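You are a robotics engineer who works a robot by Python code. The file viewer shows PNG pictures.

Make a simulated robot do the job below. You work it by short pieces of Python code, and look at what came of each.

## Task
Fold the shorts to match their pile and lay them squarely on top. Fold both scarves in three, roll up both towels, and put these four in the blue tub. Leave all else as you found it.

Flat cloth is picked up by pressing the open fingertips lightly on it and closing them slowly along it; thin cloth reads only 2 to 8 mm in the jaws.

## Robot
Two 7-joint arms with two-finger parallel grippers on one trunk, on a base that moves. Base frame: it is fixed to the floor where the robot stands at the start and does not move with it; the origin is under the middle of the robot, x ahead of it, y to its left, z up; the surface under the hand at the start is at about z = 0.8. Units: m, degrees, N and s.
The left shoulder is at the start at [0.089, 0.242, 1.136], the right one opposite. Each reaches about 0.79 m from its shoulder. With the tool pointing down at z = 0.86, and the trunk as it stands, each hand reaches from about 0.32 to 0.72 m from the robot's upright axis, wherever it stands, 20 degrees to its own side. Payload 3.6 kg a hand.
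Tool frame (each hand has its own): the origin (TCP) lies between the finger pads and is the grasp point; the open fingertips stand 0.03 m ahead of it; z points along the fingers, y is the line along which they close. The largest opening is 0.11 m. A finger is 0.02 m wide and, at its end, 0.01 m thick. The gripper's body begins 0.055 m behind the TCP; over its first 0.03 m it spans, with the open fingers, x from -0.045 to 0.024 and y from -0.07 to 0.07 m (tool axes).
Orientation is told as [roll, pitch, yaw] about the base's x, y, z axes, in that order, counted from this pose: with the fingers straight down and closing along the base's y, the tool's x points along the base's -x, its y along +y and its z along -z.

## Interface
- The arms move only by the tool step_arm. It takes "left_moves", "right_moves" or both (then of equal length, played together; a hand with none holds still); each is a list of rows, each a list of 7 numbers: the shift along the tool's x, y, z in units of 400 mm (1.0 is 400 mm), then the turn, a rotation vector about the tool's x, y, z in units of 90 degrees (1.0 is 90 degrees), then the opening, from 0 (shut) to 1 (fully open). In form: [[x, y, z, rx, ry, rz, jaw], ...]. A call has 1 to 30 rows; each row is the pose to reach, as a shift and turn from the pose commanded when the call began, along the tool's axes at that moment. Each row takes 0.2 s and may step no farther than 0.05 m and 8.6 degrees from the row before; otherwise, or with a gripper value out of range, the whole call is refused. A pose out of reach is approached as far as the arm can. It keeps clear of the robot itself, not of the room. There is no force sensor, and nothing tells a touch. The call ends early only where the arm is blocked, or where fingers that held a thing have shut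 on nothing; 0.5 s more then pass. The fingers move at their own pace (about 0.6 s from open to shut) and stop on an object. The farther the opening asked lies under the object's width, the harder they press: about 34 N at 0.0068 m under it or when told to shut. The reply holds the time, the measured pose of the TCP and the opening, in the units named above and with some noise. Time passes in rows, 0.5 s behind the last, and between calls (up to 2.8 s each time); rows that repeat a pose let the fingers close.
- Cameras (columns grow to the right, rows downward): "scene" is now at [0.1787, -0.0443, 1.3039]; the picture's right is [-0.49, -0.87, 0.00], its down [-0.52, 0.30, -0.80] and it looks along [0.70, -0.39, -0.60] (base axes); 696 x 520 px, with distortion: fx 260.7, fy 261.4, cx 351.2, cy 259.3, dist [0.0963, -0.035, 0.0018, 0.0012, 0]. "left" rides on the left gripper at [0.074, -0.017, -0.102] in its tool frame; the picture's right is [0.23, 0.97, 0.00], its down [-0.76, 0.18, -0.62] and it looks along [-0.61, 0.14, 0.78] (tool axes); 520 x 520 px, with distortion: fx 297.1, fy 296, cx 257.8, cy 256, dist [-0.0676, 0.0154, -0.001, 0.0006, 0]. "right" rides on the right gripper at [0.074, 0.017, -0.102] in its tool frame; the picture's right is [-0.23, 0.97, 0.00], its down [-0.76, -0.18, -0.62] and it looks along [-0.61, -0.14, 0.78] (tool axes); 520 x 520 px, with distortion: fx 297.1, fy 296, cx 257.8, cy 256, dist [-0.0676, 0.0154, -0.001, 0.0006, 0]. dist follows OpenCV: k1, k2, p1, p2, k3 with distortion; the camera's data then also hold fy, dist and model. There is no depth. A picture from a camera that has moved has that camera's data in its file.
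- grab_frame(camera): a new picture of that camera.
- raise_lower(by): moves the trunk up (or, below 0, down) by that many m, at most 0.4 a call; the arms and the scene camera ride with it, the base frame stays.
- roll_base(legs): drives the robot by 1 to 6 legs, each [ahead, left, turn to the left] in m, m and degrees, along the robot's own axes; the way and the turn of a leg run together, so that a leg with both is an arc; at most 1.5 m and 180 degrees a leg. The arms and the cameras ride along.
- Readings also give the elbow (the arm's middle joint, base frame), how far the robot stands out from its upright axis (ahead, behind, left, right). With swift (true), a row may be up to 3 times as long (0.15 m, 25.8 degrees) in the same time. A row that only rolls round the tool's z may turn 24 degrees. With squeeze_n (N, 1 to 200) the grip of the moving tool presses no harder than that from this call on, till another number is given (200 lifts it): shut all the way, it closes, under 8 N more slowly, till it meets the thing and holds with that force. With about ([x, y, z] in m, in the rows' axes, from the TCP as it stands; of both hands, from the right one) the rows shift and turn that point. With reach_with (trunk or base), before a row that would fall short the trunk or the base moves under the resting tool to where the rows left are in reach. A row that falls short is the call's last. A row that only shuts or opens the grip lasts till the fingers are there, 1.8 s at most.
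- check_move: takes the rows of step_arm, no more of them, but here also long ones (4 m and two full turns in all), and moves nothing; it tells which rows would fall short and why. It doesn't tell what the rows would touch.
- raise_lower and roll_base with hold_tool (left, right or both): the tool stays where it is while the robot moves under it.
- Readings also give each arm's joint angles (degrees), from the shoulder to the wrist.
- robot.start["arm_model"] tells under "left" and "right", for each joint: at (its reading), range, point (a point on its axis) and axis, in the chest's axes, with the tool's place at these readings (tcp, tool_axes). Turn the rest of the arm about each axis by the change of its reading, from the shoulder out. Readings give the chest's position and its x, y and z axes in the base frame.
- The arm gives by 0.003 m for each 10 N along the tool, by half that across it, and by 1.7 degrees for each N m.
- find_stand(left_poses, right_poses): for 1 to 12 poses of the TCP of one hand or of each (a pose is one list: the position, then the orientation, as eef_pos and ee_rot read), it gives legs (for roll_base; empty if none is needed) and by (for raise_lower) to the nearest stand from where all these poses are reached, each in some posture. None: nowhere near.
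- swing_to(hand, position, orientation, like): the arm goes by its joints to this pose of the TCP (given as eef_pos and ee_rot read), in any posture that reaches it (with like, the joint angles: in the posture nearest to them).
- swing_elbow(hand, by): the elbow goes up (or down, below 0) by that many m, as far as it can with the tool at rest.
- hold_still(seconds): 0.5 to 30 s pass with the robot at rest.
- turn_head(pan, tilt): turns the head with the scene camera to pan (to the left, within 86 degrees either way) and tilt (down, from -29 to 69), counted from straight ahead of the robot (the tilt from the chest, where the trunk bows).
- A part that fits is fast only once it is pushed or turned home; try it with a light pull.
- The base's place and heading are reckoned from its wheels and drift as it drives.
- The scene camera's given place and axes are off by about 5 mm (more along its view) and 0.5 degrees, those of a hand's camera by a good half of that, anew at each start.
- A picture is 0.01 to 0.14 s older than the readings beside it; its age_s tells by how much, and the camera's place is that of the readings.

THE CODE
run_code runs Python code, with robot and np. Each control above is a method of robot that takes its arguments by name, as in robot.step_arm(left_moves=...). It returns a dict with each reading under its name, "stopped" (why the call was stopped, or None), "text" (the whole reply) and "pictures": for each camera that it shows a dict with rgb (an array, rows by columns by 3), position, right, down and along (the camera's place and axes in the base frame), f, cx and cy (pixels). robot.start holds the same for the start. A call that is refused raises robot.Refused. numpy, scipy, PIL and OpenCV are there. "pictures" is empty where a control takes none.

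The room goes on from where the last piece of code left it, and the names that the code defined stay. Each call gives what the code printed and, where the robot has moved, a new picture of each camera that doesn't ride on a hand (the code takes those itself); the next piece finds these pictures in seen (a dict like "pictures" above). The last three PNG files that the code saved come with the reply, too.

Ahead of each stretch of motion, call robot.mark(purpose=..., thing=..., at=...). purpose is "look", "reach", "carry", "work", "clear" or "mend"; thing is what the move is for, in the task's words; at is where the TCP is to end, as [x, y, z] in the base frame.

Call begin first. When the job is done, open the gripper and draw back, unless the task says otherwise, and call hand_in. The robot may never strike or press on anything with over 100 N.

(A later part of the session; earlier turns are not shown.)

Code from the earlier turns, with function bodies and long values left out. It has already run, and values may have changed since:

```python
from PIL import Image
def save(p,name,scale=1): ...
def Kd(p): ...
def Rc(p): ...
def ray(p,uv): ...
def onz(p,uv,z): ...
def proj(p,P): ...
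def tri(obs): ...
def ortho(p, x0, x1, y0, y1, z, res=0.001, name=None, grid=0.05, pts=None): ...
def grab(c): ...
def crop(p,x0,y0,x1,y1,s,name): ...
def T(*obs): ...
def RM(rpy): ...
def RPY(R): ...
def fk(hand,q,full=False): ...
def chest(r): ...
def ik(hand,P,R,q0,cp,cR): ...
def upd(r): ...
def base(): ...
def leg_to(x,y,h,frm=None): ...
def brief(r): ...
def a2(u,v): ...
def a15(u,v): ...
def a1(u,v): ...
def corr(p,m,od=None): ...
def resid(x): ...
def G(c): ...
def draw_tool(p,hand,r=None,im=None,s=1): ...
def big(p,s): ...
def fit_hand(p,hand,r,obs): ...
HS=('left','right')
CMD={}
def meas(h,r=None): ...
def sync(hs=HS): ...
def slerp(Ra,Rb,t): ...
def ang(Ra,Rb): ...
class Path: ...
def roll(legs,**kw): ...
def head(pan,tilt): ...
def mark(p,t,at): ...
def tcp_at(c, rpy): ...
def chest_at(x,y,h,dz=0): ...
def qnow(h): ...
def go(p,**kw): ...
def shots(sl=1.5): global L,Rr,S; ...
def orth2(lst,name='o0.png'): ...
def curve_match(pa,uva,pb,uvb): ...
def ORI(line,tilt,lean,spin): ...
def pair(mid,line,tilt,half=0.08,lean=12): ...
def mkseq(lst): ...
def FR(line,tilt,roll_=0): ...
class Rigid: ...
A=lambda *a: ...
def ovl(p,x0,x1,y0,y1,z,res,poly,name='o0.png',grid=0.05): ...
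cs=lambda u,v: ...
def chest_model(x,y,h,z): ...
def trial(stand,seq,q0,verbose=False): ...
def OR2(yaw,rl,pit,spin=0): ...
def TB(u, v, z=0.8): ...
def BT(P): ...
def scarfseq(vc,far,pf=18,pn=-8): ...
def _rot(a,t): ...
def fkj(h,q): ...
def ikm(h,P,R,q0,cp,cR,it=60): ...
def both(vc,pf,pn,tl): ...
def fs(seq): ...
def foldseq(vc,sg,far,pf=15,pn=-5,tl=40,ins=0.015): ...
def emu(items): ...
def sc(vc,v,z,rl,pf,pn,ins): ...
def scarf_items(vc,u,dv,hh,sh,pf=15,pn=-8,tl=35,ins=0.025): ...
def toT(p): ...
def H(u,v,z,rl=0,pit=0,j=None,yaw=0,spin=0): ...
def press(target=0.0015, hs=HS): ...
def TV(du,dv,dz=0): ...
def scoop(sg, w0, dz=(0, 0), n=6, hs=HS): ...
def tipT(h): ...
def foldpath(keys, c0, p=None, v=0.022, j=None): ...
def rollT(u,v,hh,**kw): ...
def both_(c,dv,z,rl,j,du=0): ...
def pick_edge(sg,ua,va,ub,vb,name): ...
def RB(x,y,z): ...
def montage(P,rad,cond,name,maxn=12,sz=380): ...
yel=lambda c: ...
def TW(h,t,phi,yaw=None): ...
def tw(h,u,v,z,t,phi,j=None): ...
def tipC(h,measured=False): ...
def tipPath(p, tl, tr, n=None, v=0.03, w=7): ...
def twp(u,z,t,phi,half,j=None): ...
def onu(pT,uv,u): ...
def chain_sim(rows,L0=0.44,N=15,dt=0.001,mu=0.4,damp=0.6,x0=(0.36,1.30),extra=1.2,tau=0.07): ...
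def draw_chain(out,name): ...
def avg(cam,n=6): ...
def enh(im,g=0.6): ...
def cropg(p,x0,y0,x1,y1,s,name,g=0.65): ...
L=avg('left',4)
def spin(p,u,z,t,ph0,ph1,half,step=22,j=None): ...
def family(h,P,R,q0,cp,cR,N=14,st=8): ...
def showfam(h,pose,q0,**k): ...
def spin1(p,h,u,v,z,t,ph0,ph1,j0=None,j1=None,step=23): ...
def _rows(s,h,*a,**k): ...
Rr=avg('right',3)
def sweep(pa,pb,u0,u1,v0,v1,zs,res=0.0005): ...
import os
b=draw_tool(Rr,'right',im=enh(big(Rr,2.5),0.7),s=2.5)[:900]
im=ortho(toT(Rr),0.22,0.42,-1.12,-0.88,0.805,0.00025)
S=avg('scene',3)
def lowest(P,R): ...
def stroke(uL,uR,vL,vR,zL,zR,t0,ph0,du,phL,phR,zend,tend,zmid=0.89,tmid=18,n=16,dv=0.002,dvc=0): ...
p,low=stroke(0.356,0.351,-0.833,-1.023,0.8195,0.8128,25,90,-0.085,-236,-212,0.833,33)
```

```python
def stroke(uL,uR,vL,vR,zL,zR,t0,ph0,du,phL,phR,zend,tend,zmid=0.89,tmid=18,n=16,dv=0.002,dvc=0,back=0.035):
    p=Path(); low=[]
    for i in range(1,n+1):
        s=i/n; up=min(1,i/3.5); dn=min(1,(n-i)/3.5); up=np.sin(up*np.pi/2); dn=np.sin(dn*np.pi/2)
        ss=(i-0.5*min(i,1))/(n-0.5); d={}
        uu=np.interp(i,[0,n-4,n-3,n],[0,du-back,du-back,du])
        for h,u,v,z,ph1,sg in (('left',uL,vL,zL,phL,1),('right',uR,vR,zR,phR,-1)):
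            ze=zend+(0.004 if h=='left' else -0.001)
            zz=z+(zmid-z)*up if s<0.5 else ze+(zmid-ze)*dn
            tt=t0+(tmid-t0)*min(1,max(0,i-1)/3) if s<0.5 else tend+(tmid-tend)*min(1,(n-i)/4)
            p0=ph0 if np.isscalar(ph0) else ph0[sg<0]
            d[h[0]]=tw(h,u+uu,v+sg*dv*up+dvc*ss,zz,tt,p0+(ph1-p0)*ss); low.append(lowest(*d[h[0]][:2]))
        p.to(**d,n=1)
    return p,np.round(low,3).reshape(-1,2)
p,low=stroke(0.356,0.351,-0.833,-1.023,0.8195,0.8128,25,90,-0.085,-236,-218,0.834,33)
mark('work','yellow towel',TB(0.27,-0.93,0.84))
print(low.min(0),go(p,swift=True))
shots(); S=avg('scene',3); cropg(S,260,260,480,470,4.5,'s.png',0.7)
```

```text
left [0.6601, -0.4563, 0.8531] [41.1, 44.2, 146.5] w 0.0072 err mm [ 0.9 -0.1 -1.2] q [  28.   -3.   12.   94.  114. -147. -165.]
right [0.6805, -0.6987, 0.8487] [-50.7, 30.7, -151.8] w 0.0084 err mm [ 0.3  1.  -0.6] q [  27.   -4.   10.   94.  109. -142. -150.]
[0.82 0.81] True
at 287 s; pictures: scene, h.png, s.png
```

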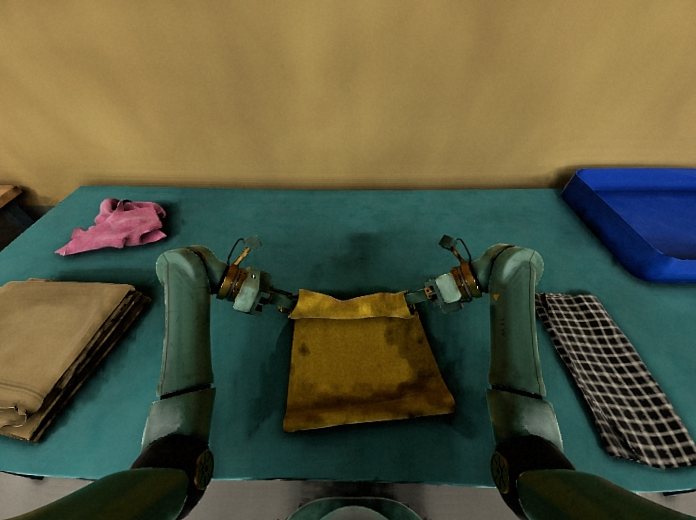

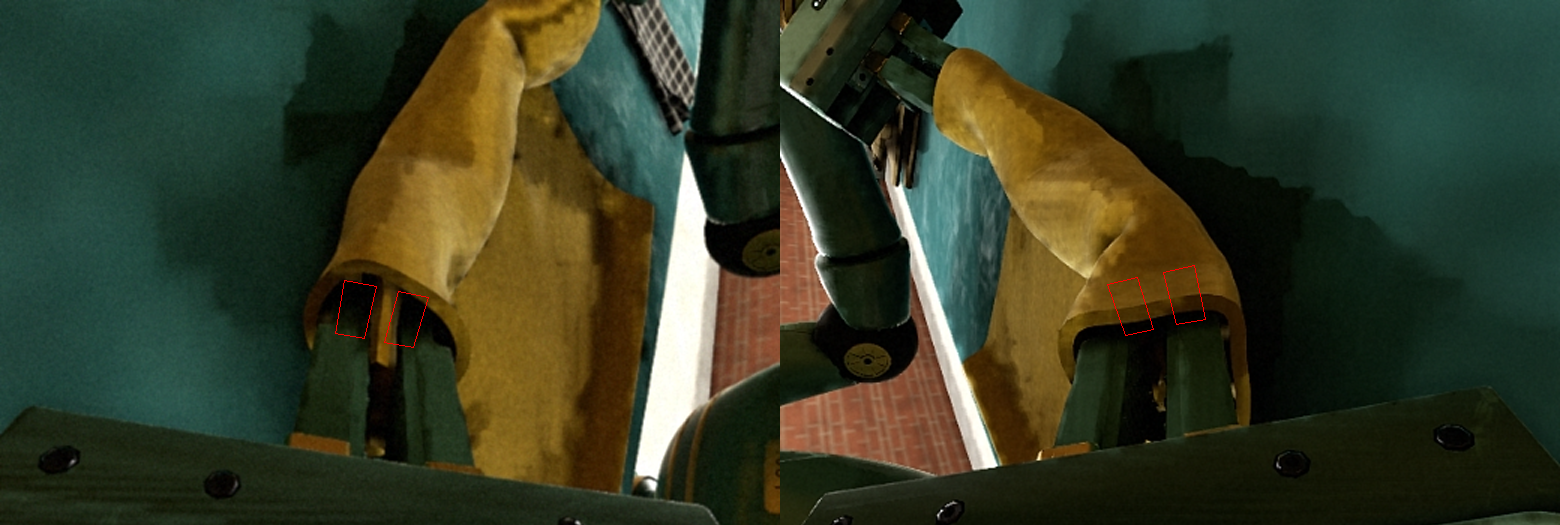

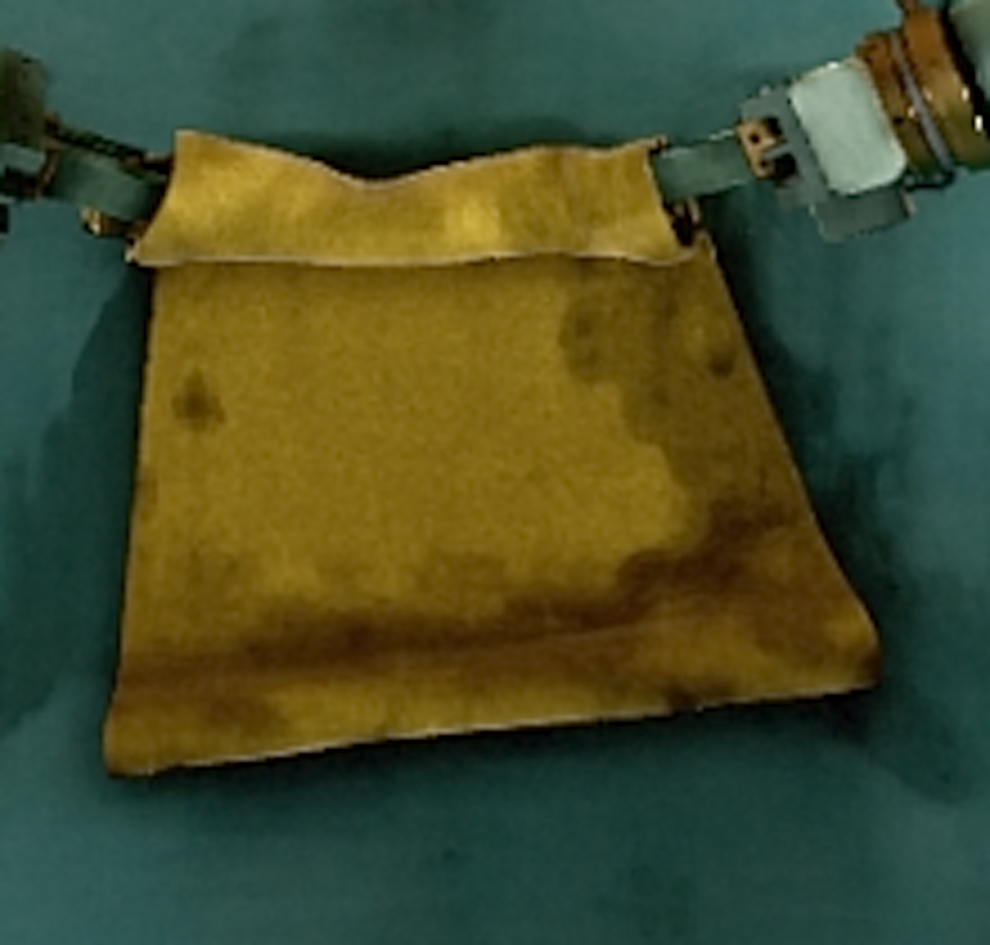

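```python
def outreset(ph_to=90,j1=0.14,j2=0.8,out=0.062,up=0.03):
    p=Path(); c={h:CMD[h] for h in HS}
    p.to(l=(c['left'][0]-[0,0,0.002],c['left'][1],j1),r=(c['right'][0]-[0,0,0.002],c['right'][1],j1),n=2)
    p.to(l=(c['left'][0]+TV(0,out,up),c['left'][1],j1),r=(c['right'][0]+TV(0,-out,up),c['right'][1],j1),n=4)
    return p
p=outreset()
tl=tipC('left');tr=tipC('right'); print(tl,tr)
spin1(p,'left',tl[0],tl[1]+0.062,tl[2]+0.03,33,-236,90,0.14,0.8,step=23.5)
# same rows for the right hand
q=Path(); spin1(q,'right',tr[0],tr[1]-0.062,tr[2]+0.03,33,-218,90,0.14,0.8,step=22.1)
print(len(p),len(q)); p.p['right'][6:]=q.p['right']
mark('reach','yellow towel',TB(0.27,-0.93,0.84))
print(min(lowest(*x[:2]) for h in HS for x in p.p[h]),go(p))
shots(); S=avg('scene',3); cropg(S,260,260,480,470,4.5,'s.png',0.7)
a=ortho(toT(L),0.15,0.37,-0.93,-0.74,0.814,0.0003); b=ortho(toT(Rr),0.15,0.37,-1.12,-0.93,0.812,0.0003); Image.fromarray(enh(np.hstack([a,b]),0.7)).save('o.png')
```

```text
[ 0.271 -0.831  0.838] [ 0.266 -1.025  0.833]
20 14
left [0.6539, -0.3941, 0.8837] [-0.1, 57.0, 95.5] w 0.0884 err mm [ 1.5  0.5 -0.6] q [ 45.  53. -46.  95. 134. -75. 128.]
right [0.6877, -0.7605, 0.8795] [-0.3, 56.8, -85.0] w 0.0881 err mm [0.7 0.8 0.2] q [ 42.  48. -42.  96. 130. -78. 132.]
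0.8077974459742587 True
at 291 s; pictures: scene, h.png, s.png, o.png
```

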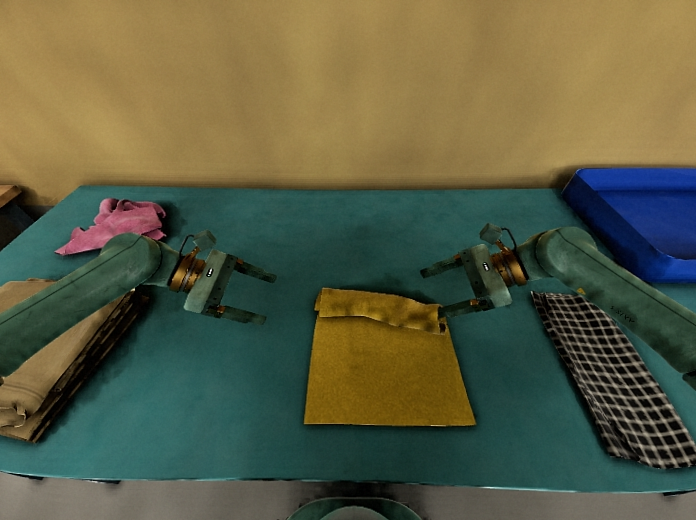

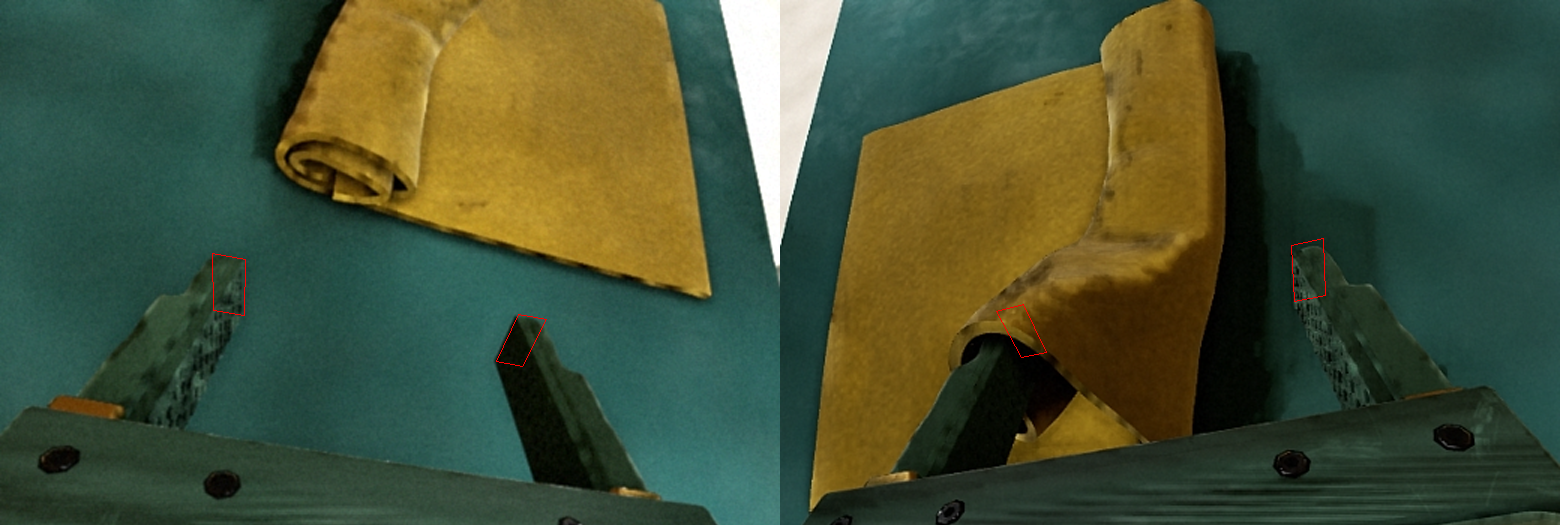

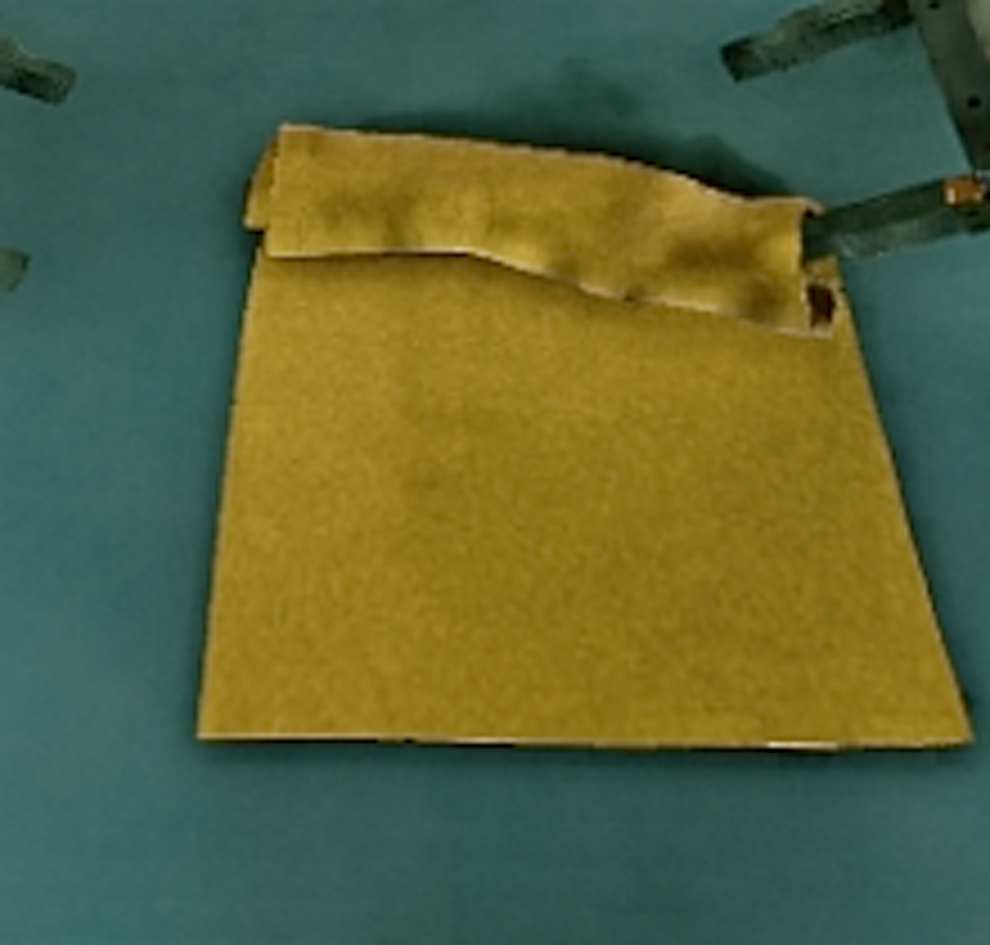

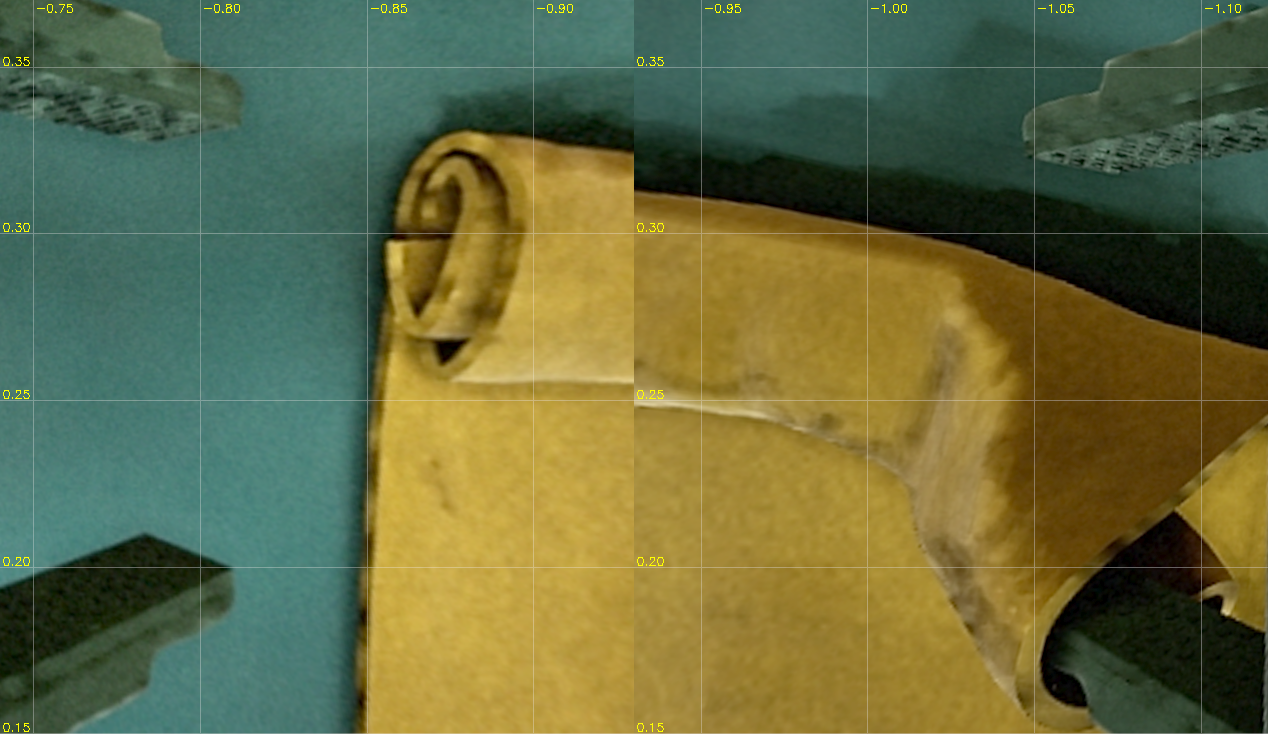

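```python
im=ortho(toT(S),0.0,0.40,-1.2,-0.78,0.803,0.0005); Image.fromarray(enh(im,0.7)).save('o.png')
mark('reach','yellow towel',TB(0.29,-0.87,0.835))
p=Path()
tipPath(p,tw('left',0.291,-0.86,0.842,28,90,0.88),tw('right',0.305,-1.087,0.84,30,90,0.8),v=0.03)
tipPath(p,tw('left',0.291,-0.893,0.823,25,90,0.88),None,n=2)
tipPath(p,tw('left',0.305,-0.893,0.823,25,90,0.2),None,n=4)
tipPath(p,tw('left',0.305,-0.893,0.823,25,90,0.0),None,n=1)
print(go(p))
mark('mend','yellow towel',TB(0.29,-1.15,0.87))
p=Path(); tipPath(p,None,tw('right',0.305,-1.15,0.86,30,90,0.8),v=0.02)
print(go(p))
shots(); S=avg('scene',3); cropg(S,280,260,500,470,4.5,'s.png',0.7)
```

```text
left [0.7007, -0.5124, 0.8366] [0.1, 65.1, 95.7] w 0.0126 err mm [ 1.1 -0.3  0.9] q [ 45.  30. -48.  79. 127. -69. 122.]
right [0.7264, -0.7572, 0.8549] [0.1, 60.0, -84.5] w 0.0882 err mm [ 0.6  0.6 -0.1] q [ 44.  40. -40.  80. 133. -84. 125.]
True
right [0.7334, -0.8202, 0.8746] [0.0, 60.1, -84.6] w 0.0882 err mm [ 0.6  0.3 -0.4] q [ 46.  46. -38.  77. 142. -91. 123.]
True
at 296 s; pictures: scene, o.png, h.png, s.png
```

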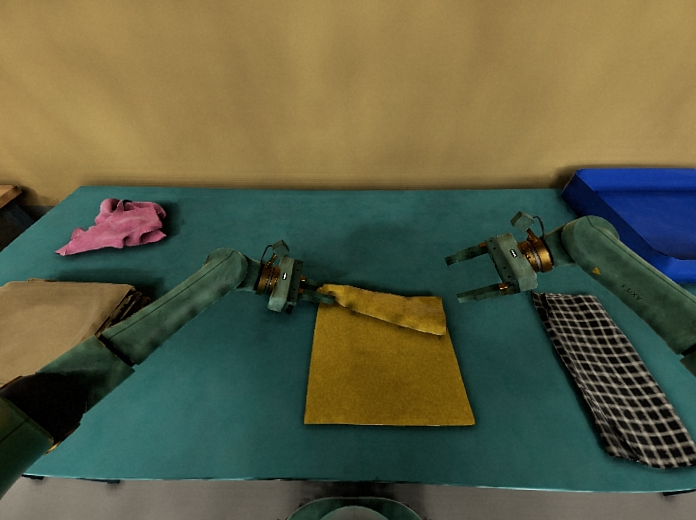

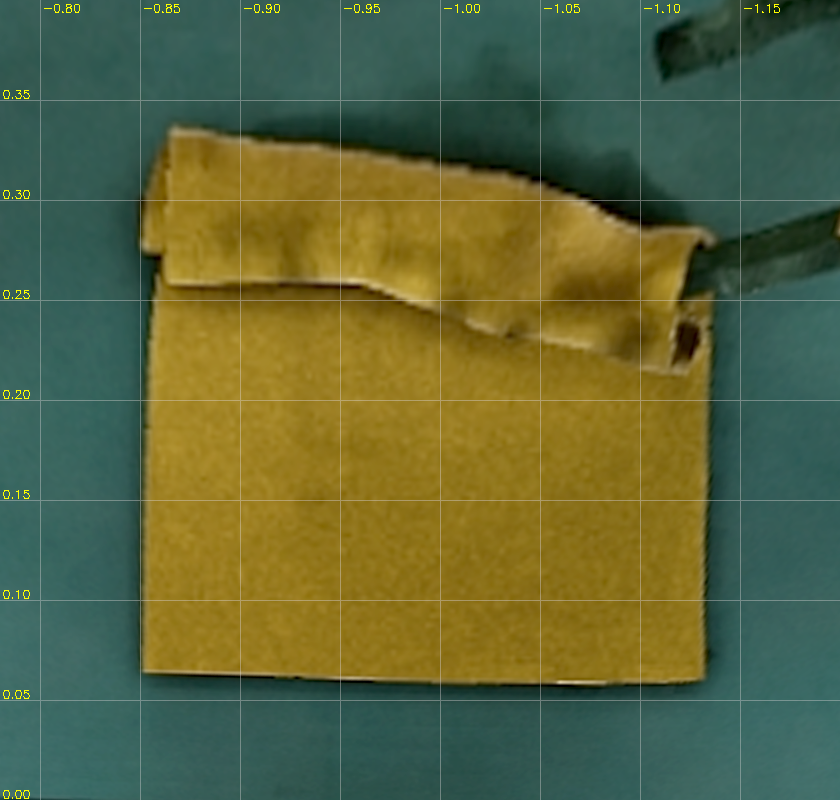

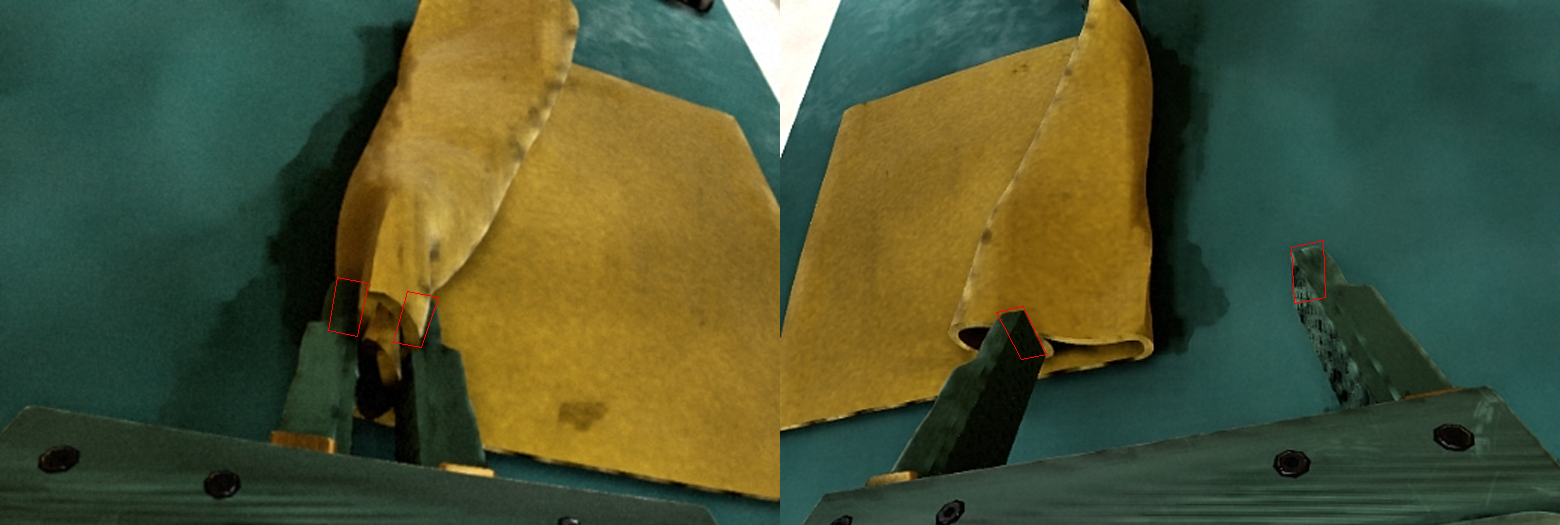

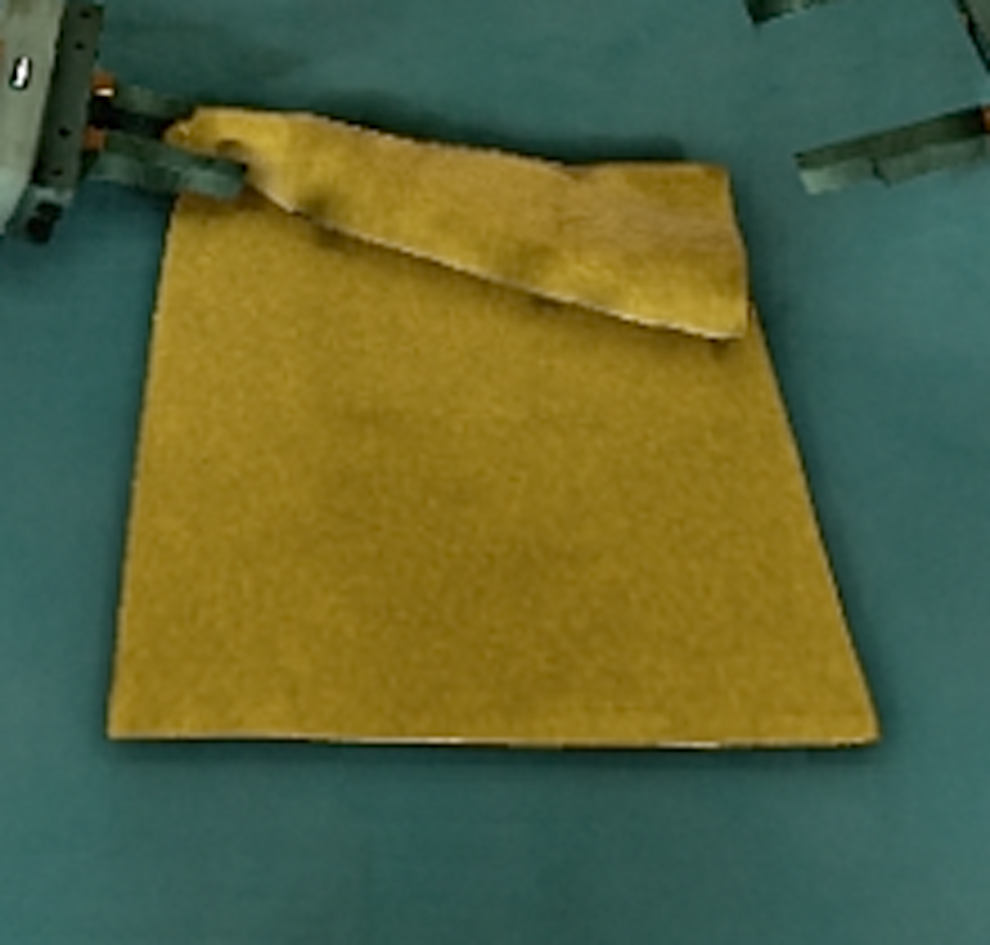

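```python
Rr=avg('right',3)
im=ortho(toT(Rr),0.17,0.37,-1.17,-0.95,0.812,0.00025); Image.fromarray(enh(im,0.7)).save('o.png')
cropg(Rr,90,170,290,280,6,'r.png',0.6)
```

```text
at 296 s; pictures: o.png, r.png
```

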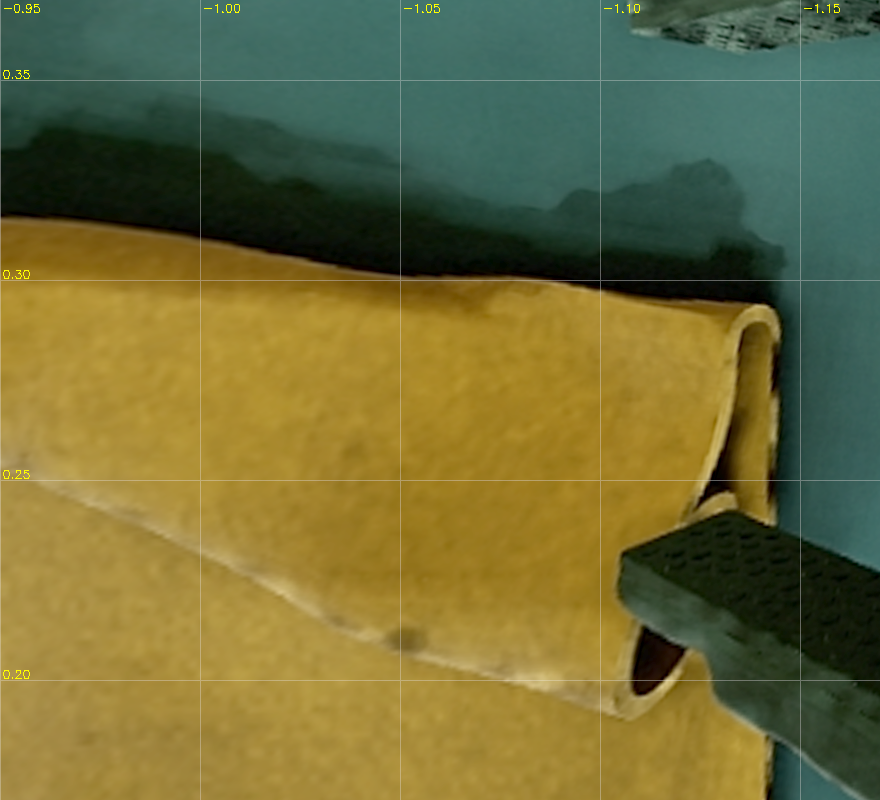

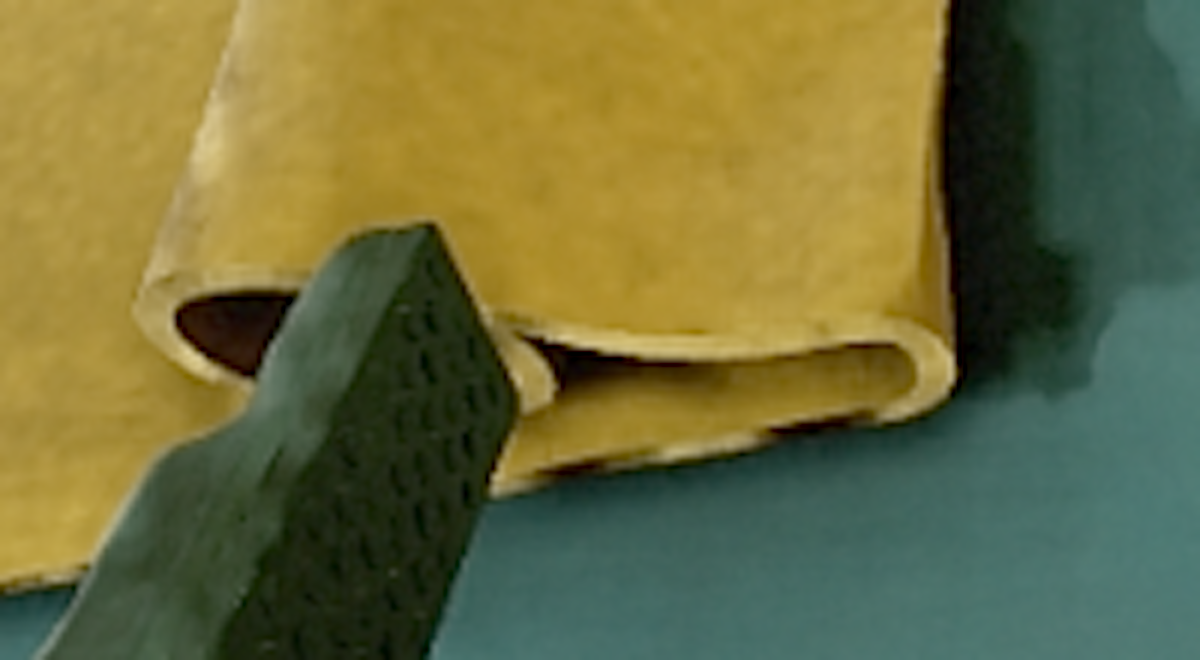

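```python
mark('mend','yellow towel',TB(0.31,-1.10,0.83))
p=Path()
tipPath(p,None,tw('right',0.232,-1.10,0.85,32,76,1.0),v=0.03)
tipPath(p,None,tw('right',0.232,-1.082,0.826,32,76,1.0),n=2)
tipPath(p,None,tw('right',0.29,-1.088,0.8195,29,83,0.95),n=4)
tipPath(p,None,tw('right',0.318,-1.094,0.8135,25,90,0.8),n=3)
print(min(lowest(*x[:2]) for x in p.p['right']),go(p))
shots(); S=avg('scene',3); cropg(S,280,260,500,470,4.5,'s.png',0.7)
im=ortho(toT(Rr),0.2,0.4,-1.17,-0.95,0.812,0.00025); Image.fromarray(enh(im,0.7)).save('o.png')
```

```text
right [0.7398, -0.7642, 0.8255] [0.1, 65.2, -84.6] w 0.0878 err mm [ 0.2  0.4 -0.7] q [ 44.  35. -39.  67. 139. -88. 115.]
0.8086387018313101 True
at 299 s; pictures: scene, h.png, s.png, o.png
```

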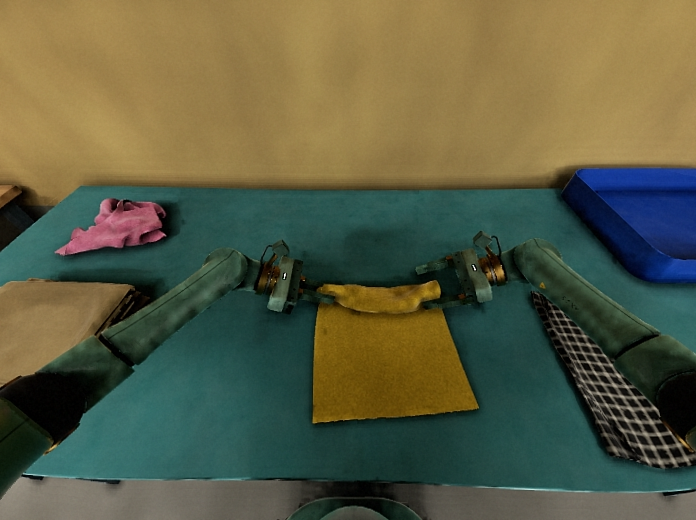

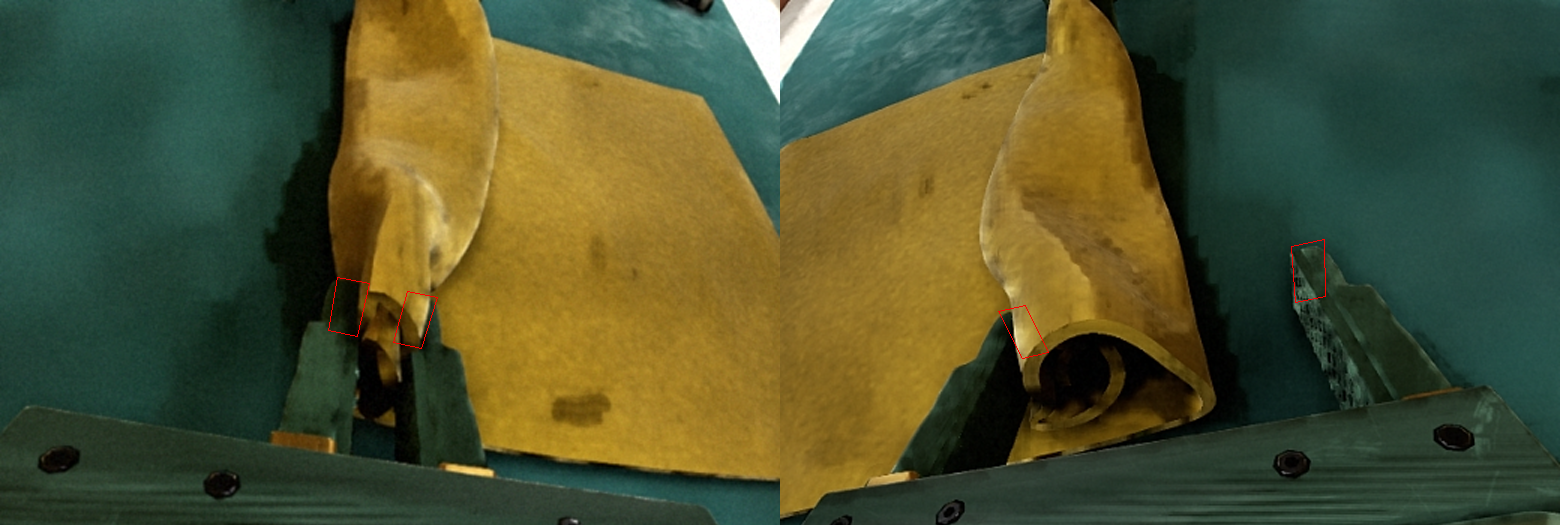

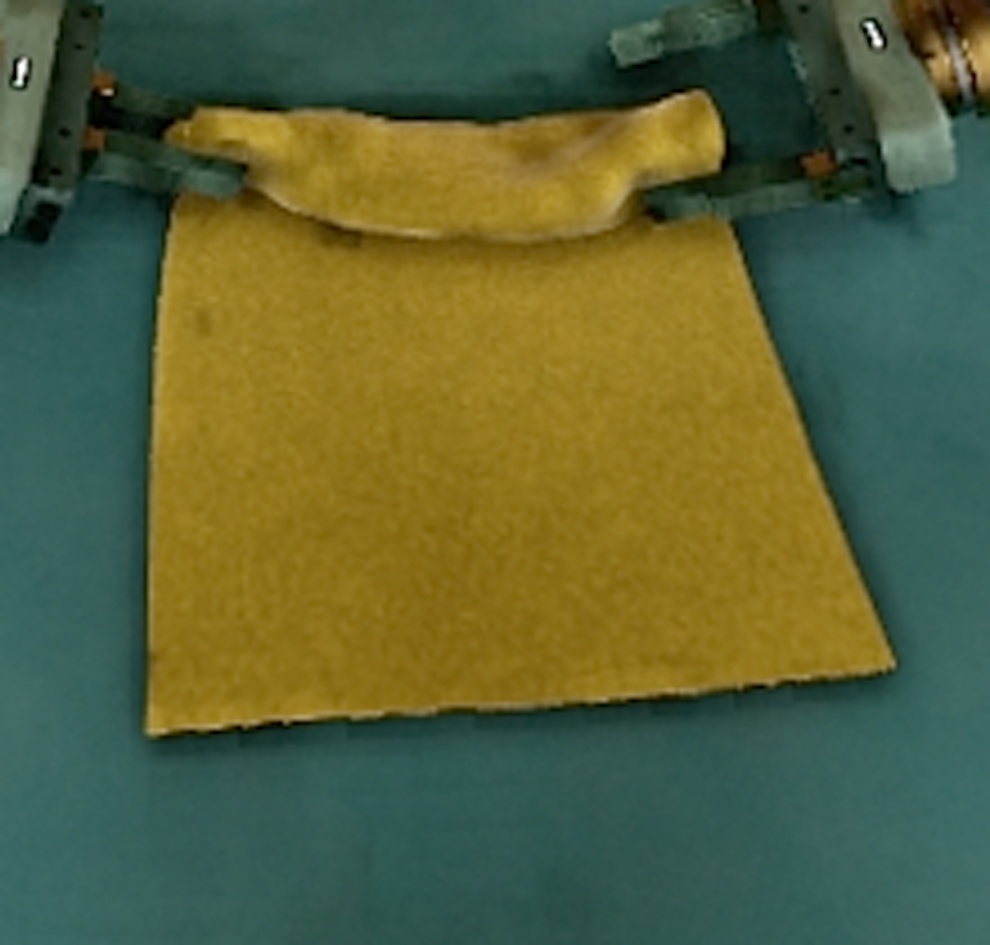

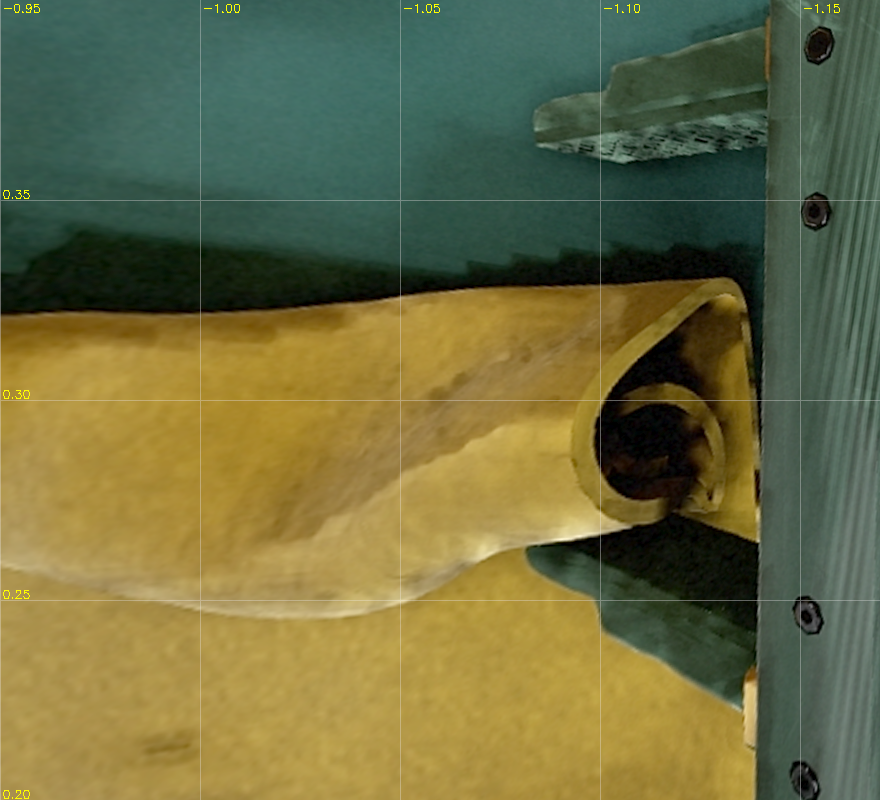

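```python
p=Path()
tipPath(p,None,tw('right',0.299,-1.099,0.8145,25,90,0.15),n=4)
tipPath(p,None,tw('right',0.299,-1.099,0.8145,25,90,0.0),n=1)
mark('work','yellow towel',TB(0.2,-1.0,0.84))
print(go(p))
for phL,phR in ((-255,-240),(-250,-236),(-244,-230),(-238,-225)):
    p,low=stroke(0.305,0.299,-0.893,-1.099,0.823,0.8145,25,90,-0.11,phL,phR,0.836,30,n=16,zmid=0.888)
    tx=robot.check_move(left_moves=p.rows('left'),right_moves=p.rows('right'))['text']
    print(phL,phR,low.min(0),tx[:200])
    if 'every row' in tx: break
Rr=avg('right',2); cropg(Rr,100,100,400,300,4,'r.png')
```

```text
right [0.7218, -0.7705, 0.8275] [0.4, 65.0, -84.4] w 0.0098 err mm [0.5 1.1 0.3] q [ 41.  38. -38.  74. 138. -85. 116.]
True
-255 -240 [0.819 0.813] left hand would fall short: row 16 (row 16: the arm would meet the robot's body; short by 0.007 m and 21.0 degrees; another posture of the arm reaches the last pose; with reach_with the robot looks fo
-250 -236 [0.819 0.811] left hand would fall short: row 16 (row 16: the arm would meet the robot's body; short by 0.005 m and 6.0 degrees; another posture of the arm reaches the last pose; with reach_with the robot looks for
-244 -230 [0.818 0.809] every row is in reach
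at 301 s; pictures: scene, r.png
```

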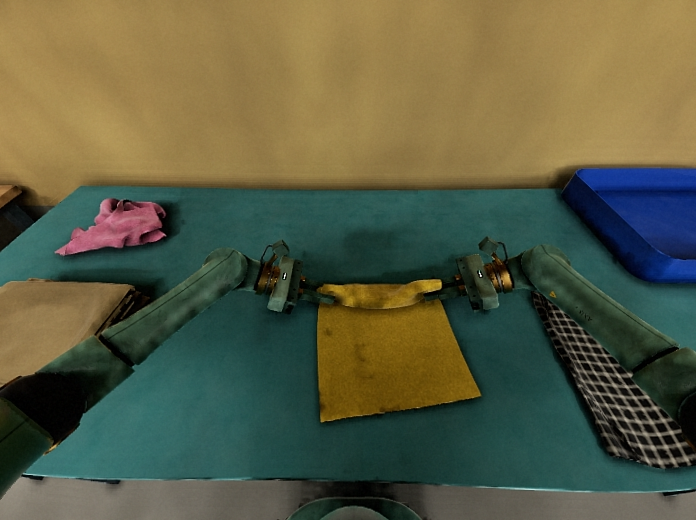

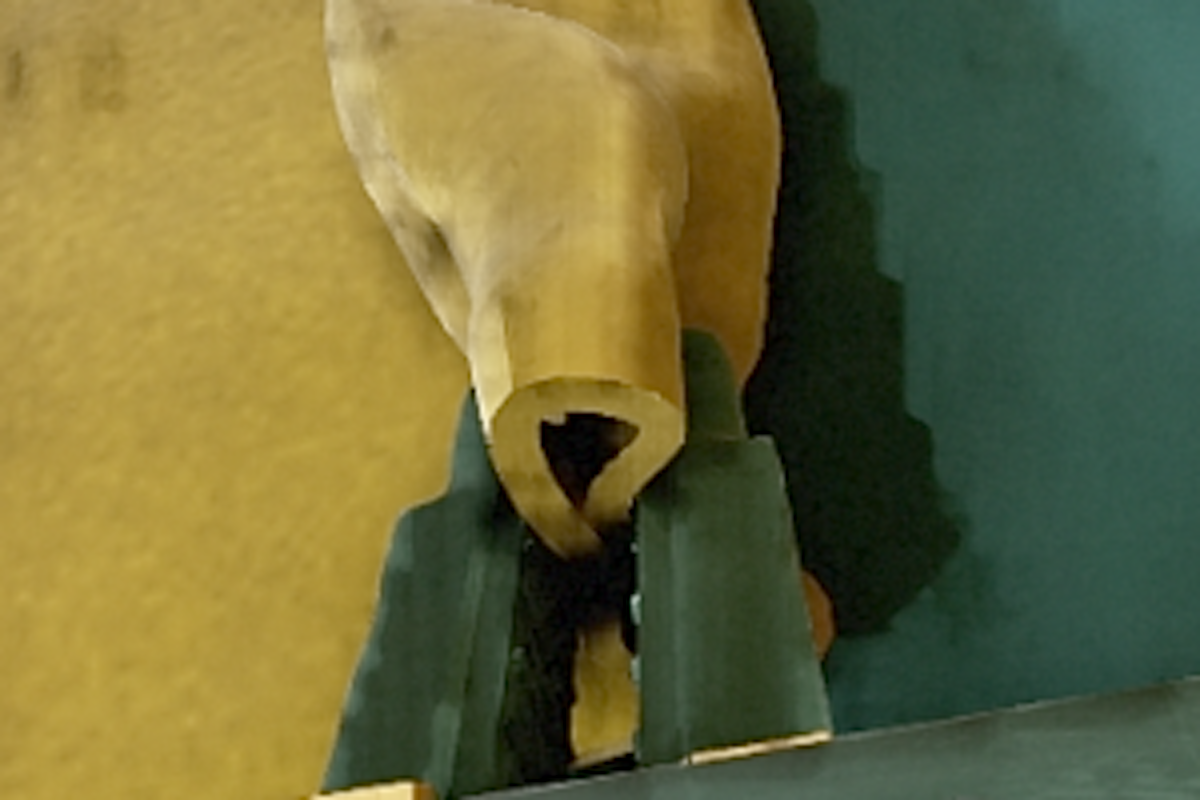

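```python
def stroke(uL,uR,vL,vR,zL,zR,t0,ph0,du,phL,phR,zend,tend,zmid=0.89,tmid=18,n=16,dv=0.002,dvc=0,back=0.035,lag=(0,0)):
    p=Path(); low=[]
    for i in range(1,n+1):
        s=i/n; up=min(1,i/3.5); dn=min(1,(n-i)/3.5); up=np.sin(up*np.pi/2); dn=np.sin(dn*np.pi/2)
        ss=(i-0.5*min(i,1))/(n-0.5); d={}
        uu=np.interp(i,[0,n-4,n-3,n],[0,du-back,du-back,du])
        for h,u,v,z,ph1,sg,lg in (('left',uL,vL,zL,phL,1,lag[0]),('right',uR,vR,zR,phR,-1,lag[1])):
            ze=zend+(0.004 if h=='left' else -0.001)
            zz=z+(zmid-z)*up if s<0.5 else ze+(zmid-ze)*dn
            tt=t0+(tmid-t0)*min(1,max(0,i-1)/3) if s<0.5 else tend+(tmid-tend)*min(1,(n-i)/4)
            p0=ph0 if np.isscalar(ph0) else ph0[sg<0]
            d[h[0]]=tw(h,u+uu,v+sg*dv*up+dvc*ss,zz,tt,p0+(ph1-p0)*max(0,(ss-lg)/(1-lg))); low.append(lowest(*d[h[0]][:2]))
        p.to(**d,n=1)
    return p,np.round(low,3).reshape(-1,2)
p,low=stroke(0.305,0.299,-0.893,-1.099,0.823,0.8145,25,90,-0.09,-242,-185,0.839,32,n=16,zmid=0.888,lag=(0,0.17),dvc=0.01)
print(low.min(0),go(p,swift=True))
shots(); S=avg('scene',3); cropg(S,280,270,500,470,4.5,'s.png',0.7)
```

```text
left [0.6104, -0.5113, 0.8586] [36.6, 48.3, 140.2] w 0.0113 err mm [ 1.4  0.5 -0.3] q [  17.   -2.    1.  108.  107. -132. -172.]
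right [0.6314, -0.7706, 0.8534] [-57.9, 3.9, -171.9] w 0.0093 err mm [ 0.6  1.2 -0.5] q [  17.   10.   10.  104.  125. -139. -115.]
[0.818 0.82 ] True
at 305 s; pictures: scene, h.png, s.png
```

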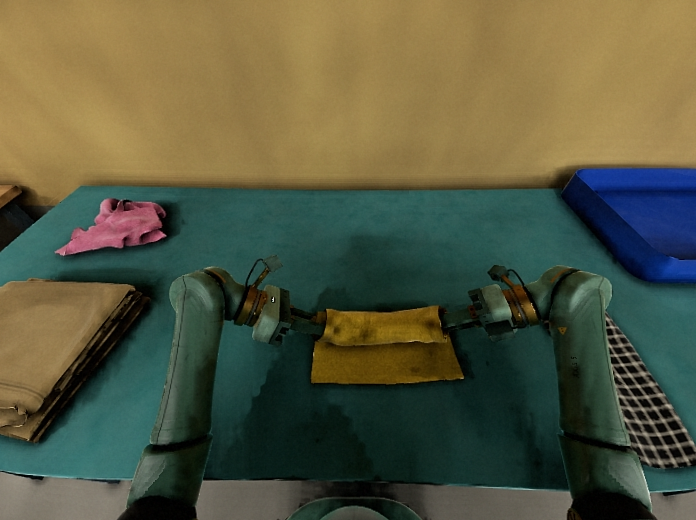

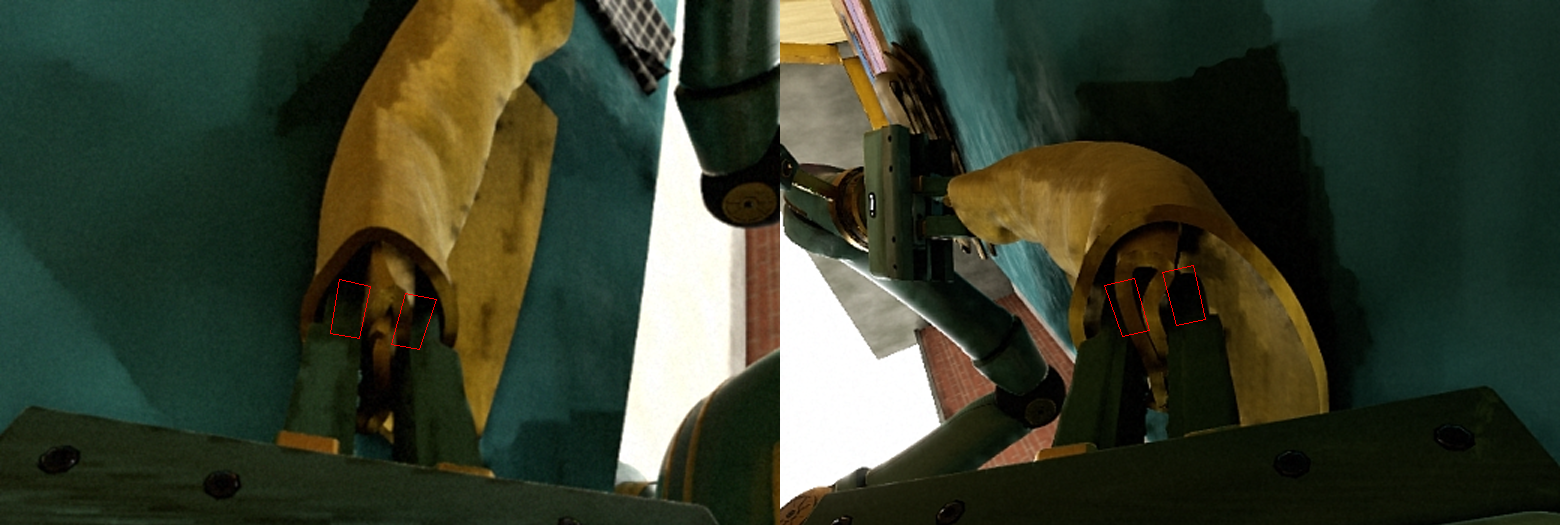

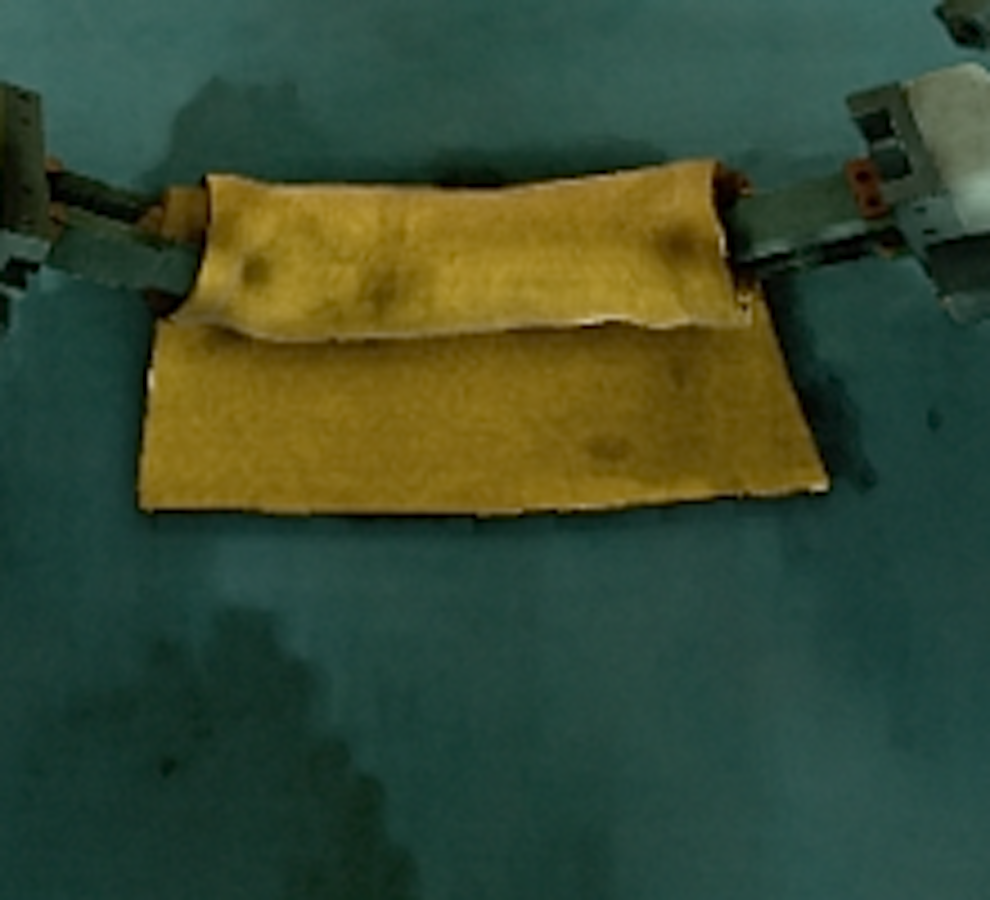

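```python
tl=tipC('left');tr=tipC('right'); print(tl,tr)
mark('reach','yellow towel',TB(0.21,-1.11,0.84))
c=CMD['right']
p=Path().to(r=(c[0]-[0,0,0.003],c[1],0.17),n=2)
p.to(r=(c[0]+TV(0,-0.045,0.008),c[1],0.17),n=3)
tipPath(p,None,tw('right',0.21,-1.165,0.855,42,-185,0.17),n=2)
spin1(p,'right',0.21,-1.165,0.855,42,-185,-90,0.17,0.85)
print(min(lowest(*x[:2]) for x in p.p['right']),go(p))
shots(); S=avg('scene',3); cropg(S,280,270,500,420,5,'s.png',0.7)
im=ortho(toT(S),0.08,0.32,-1.2,-0.8,0.82,0.0004); Image.fromarray(enh(im,0.7)).save('o.png')
```

```text
[ 0.215 -0.881  0.843] [ 0.209 -1.091  0.838]
right [0.6405, -0.8417, 0.8743] [0.2, -47.7, 95.1] w 0.0938 err mm [ 0.9  0.4 -0.8] q [  19.   42.   -6.  106.  125. -110.  -32.]
0.817579614484793 True
at 308 s; pictures: scene, h.png, s.png, o.png
```

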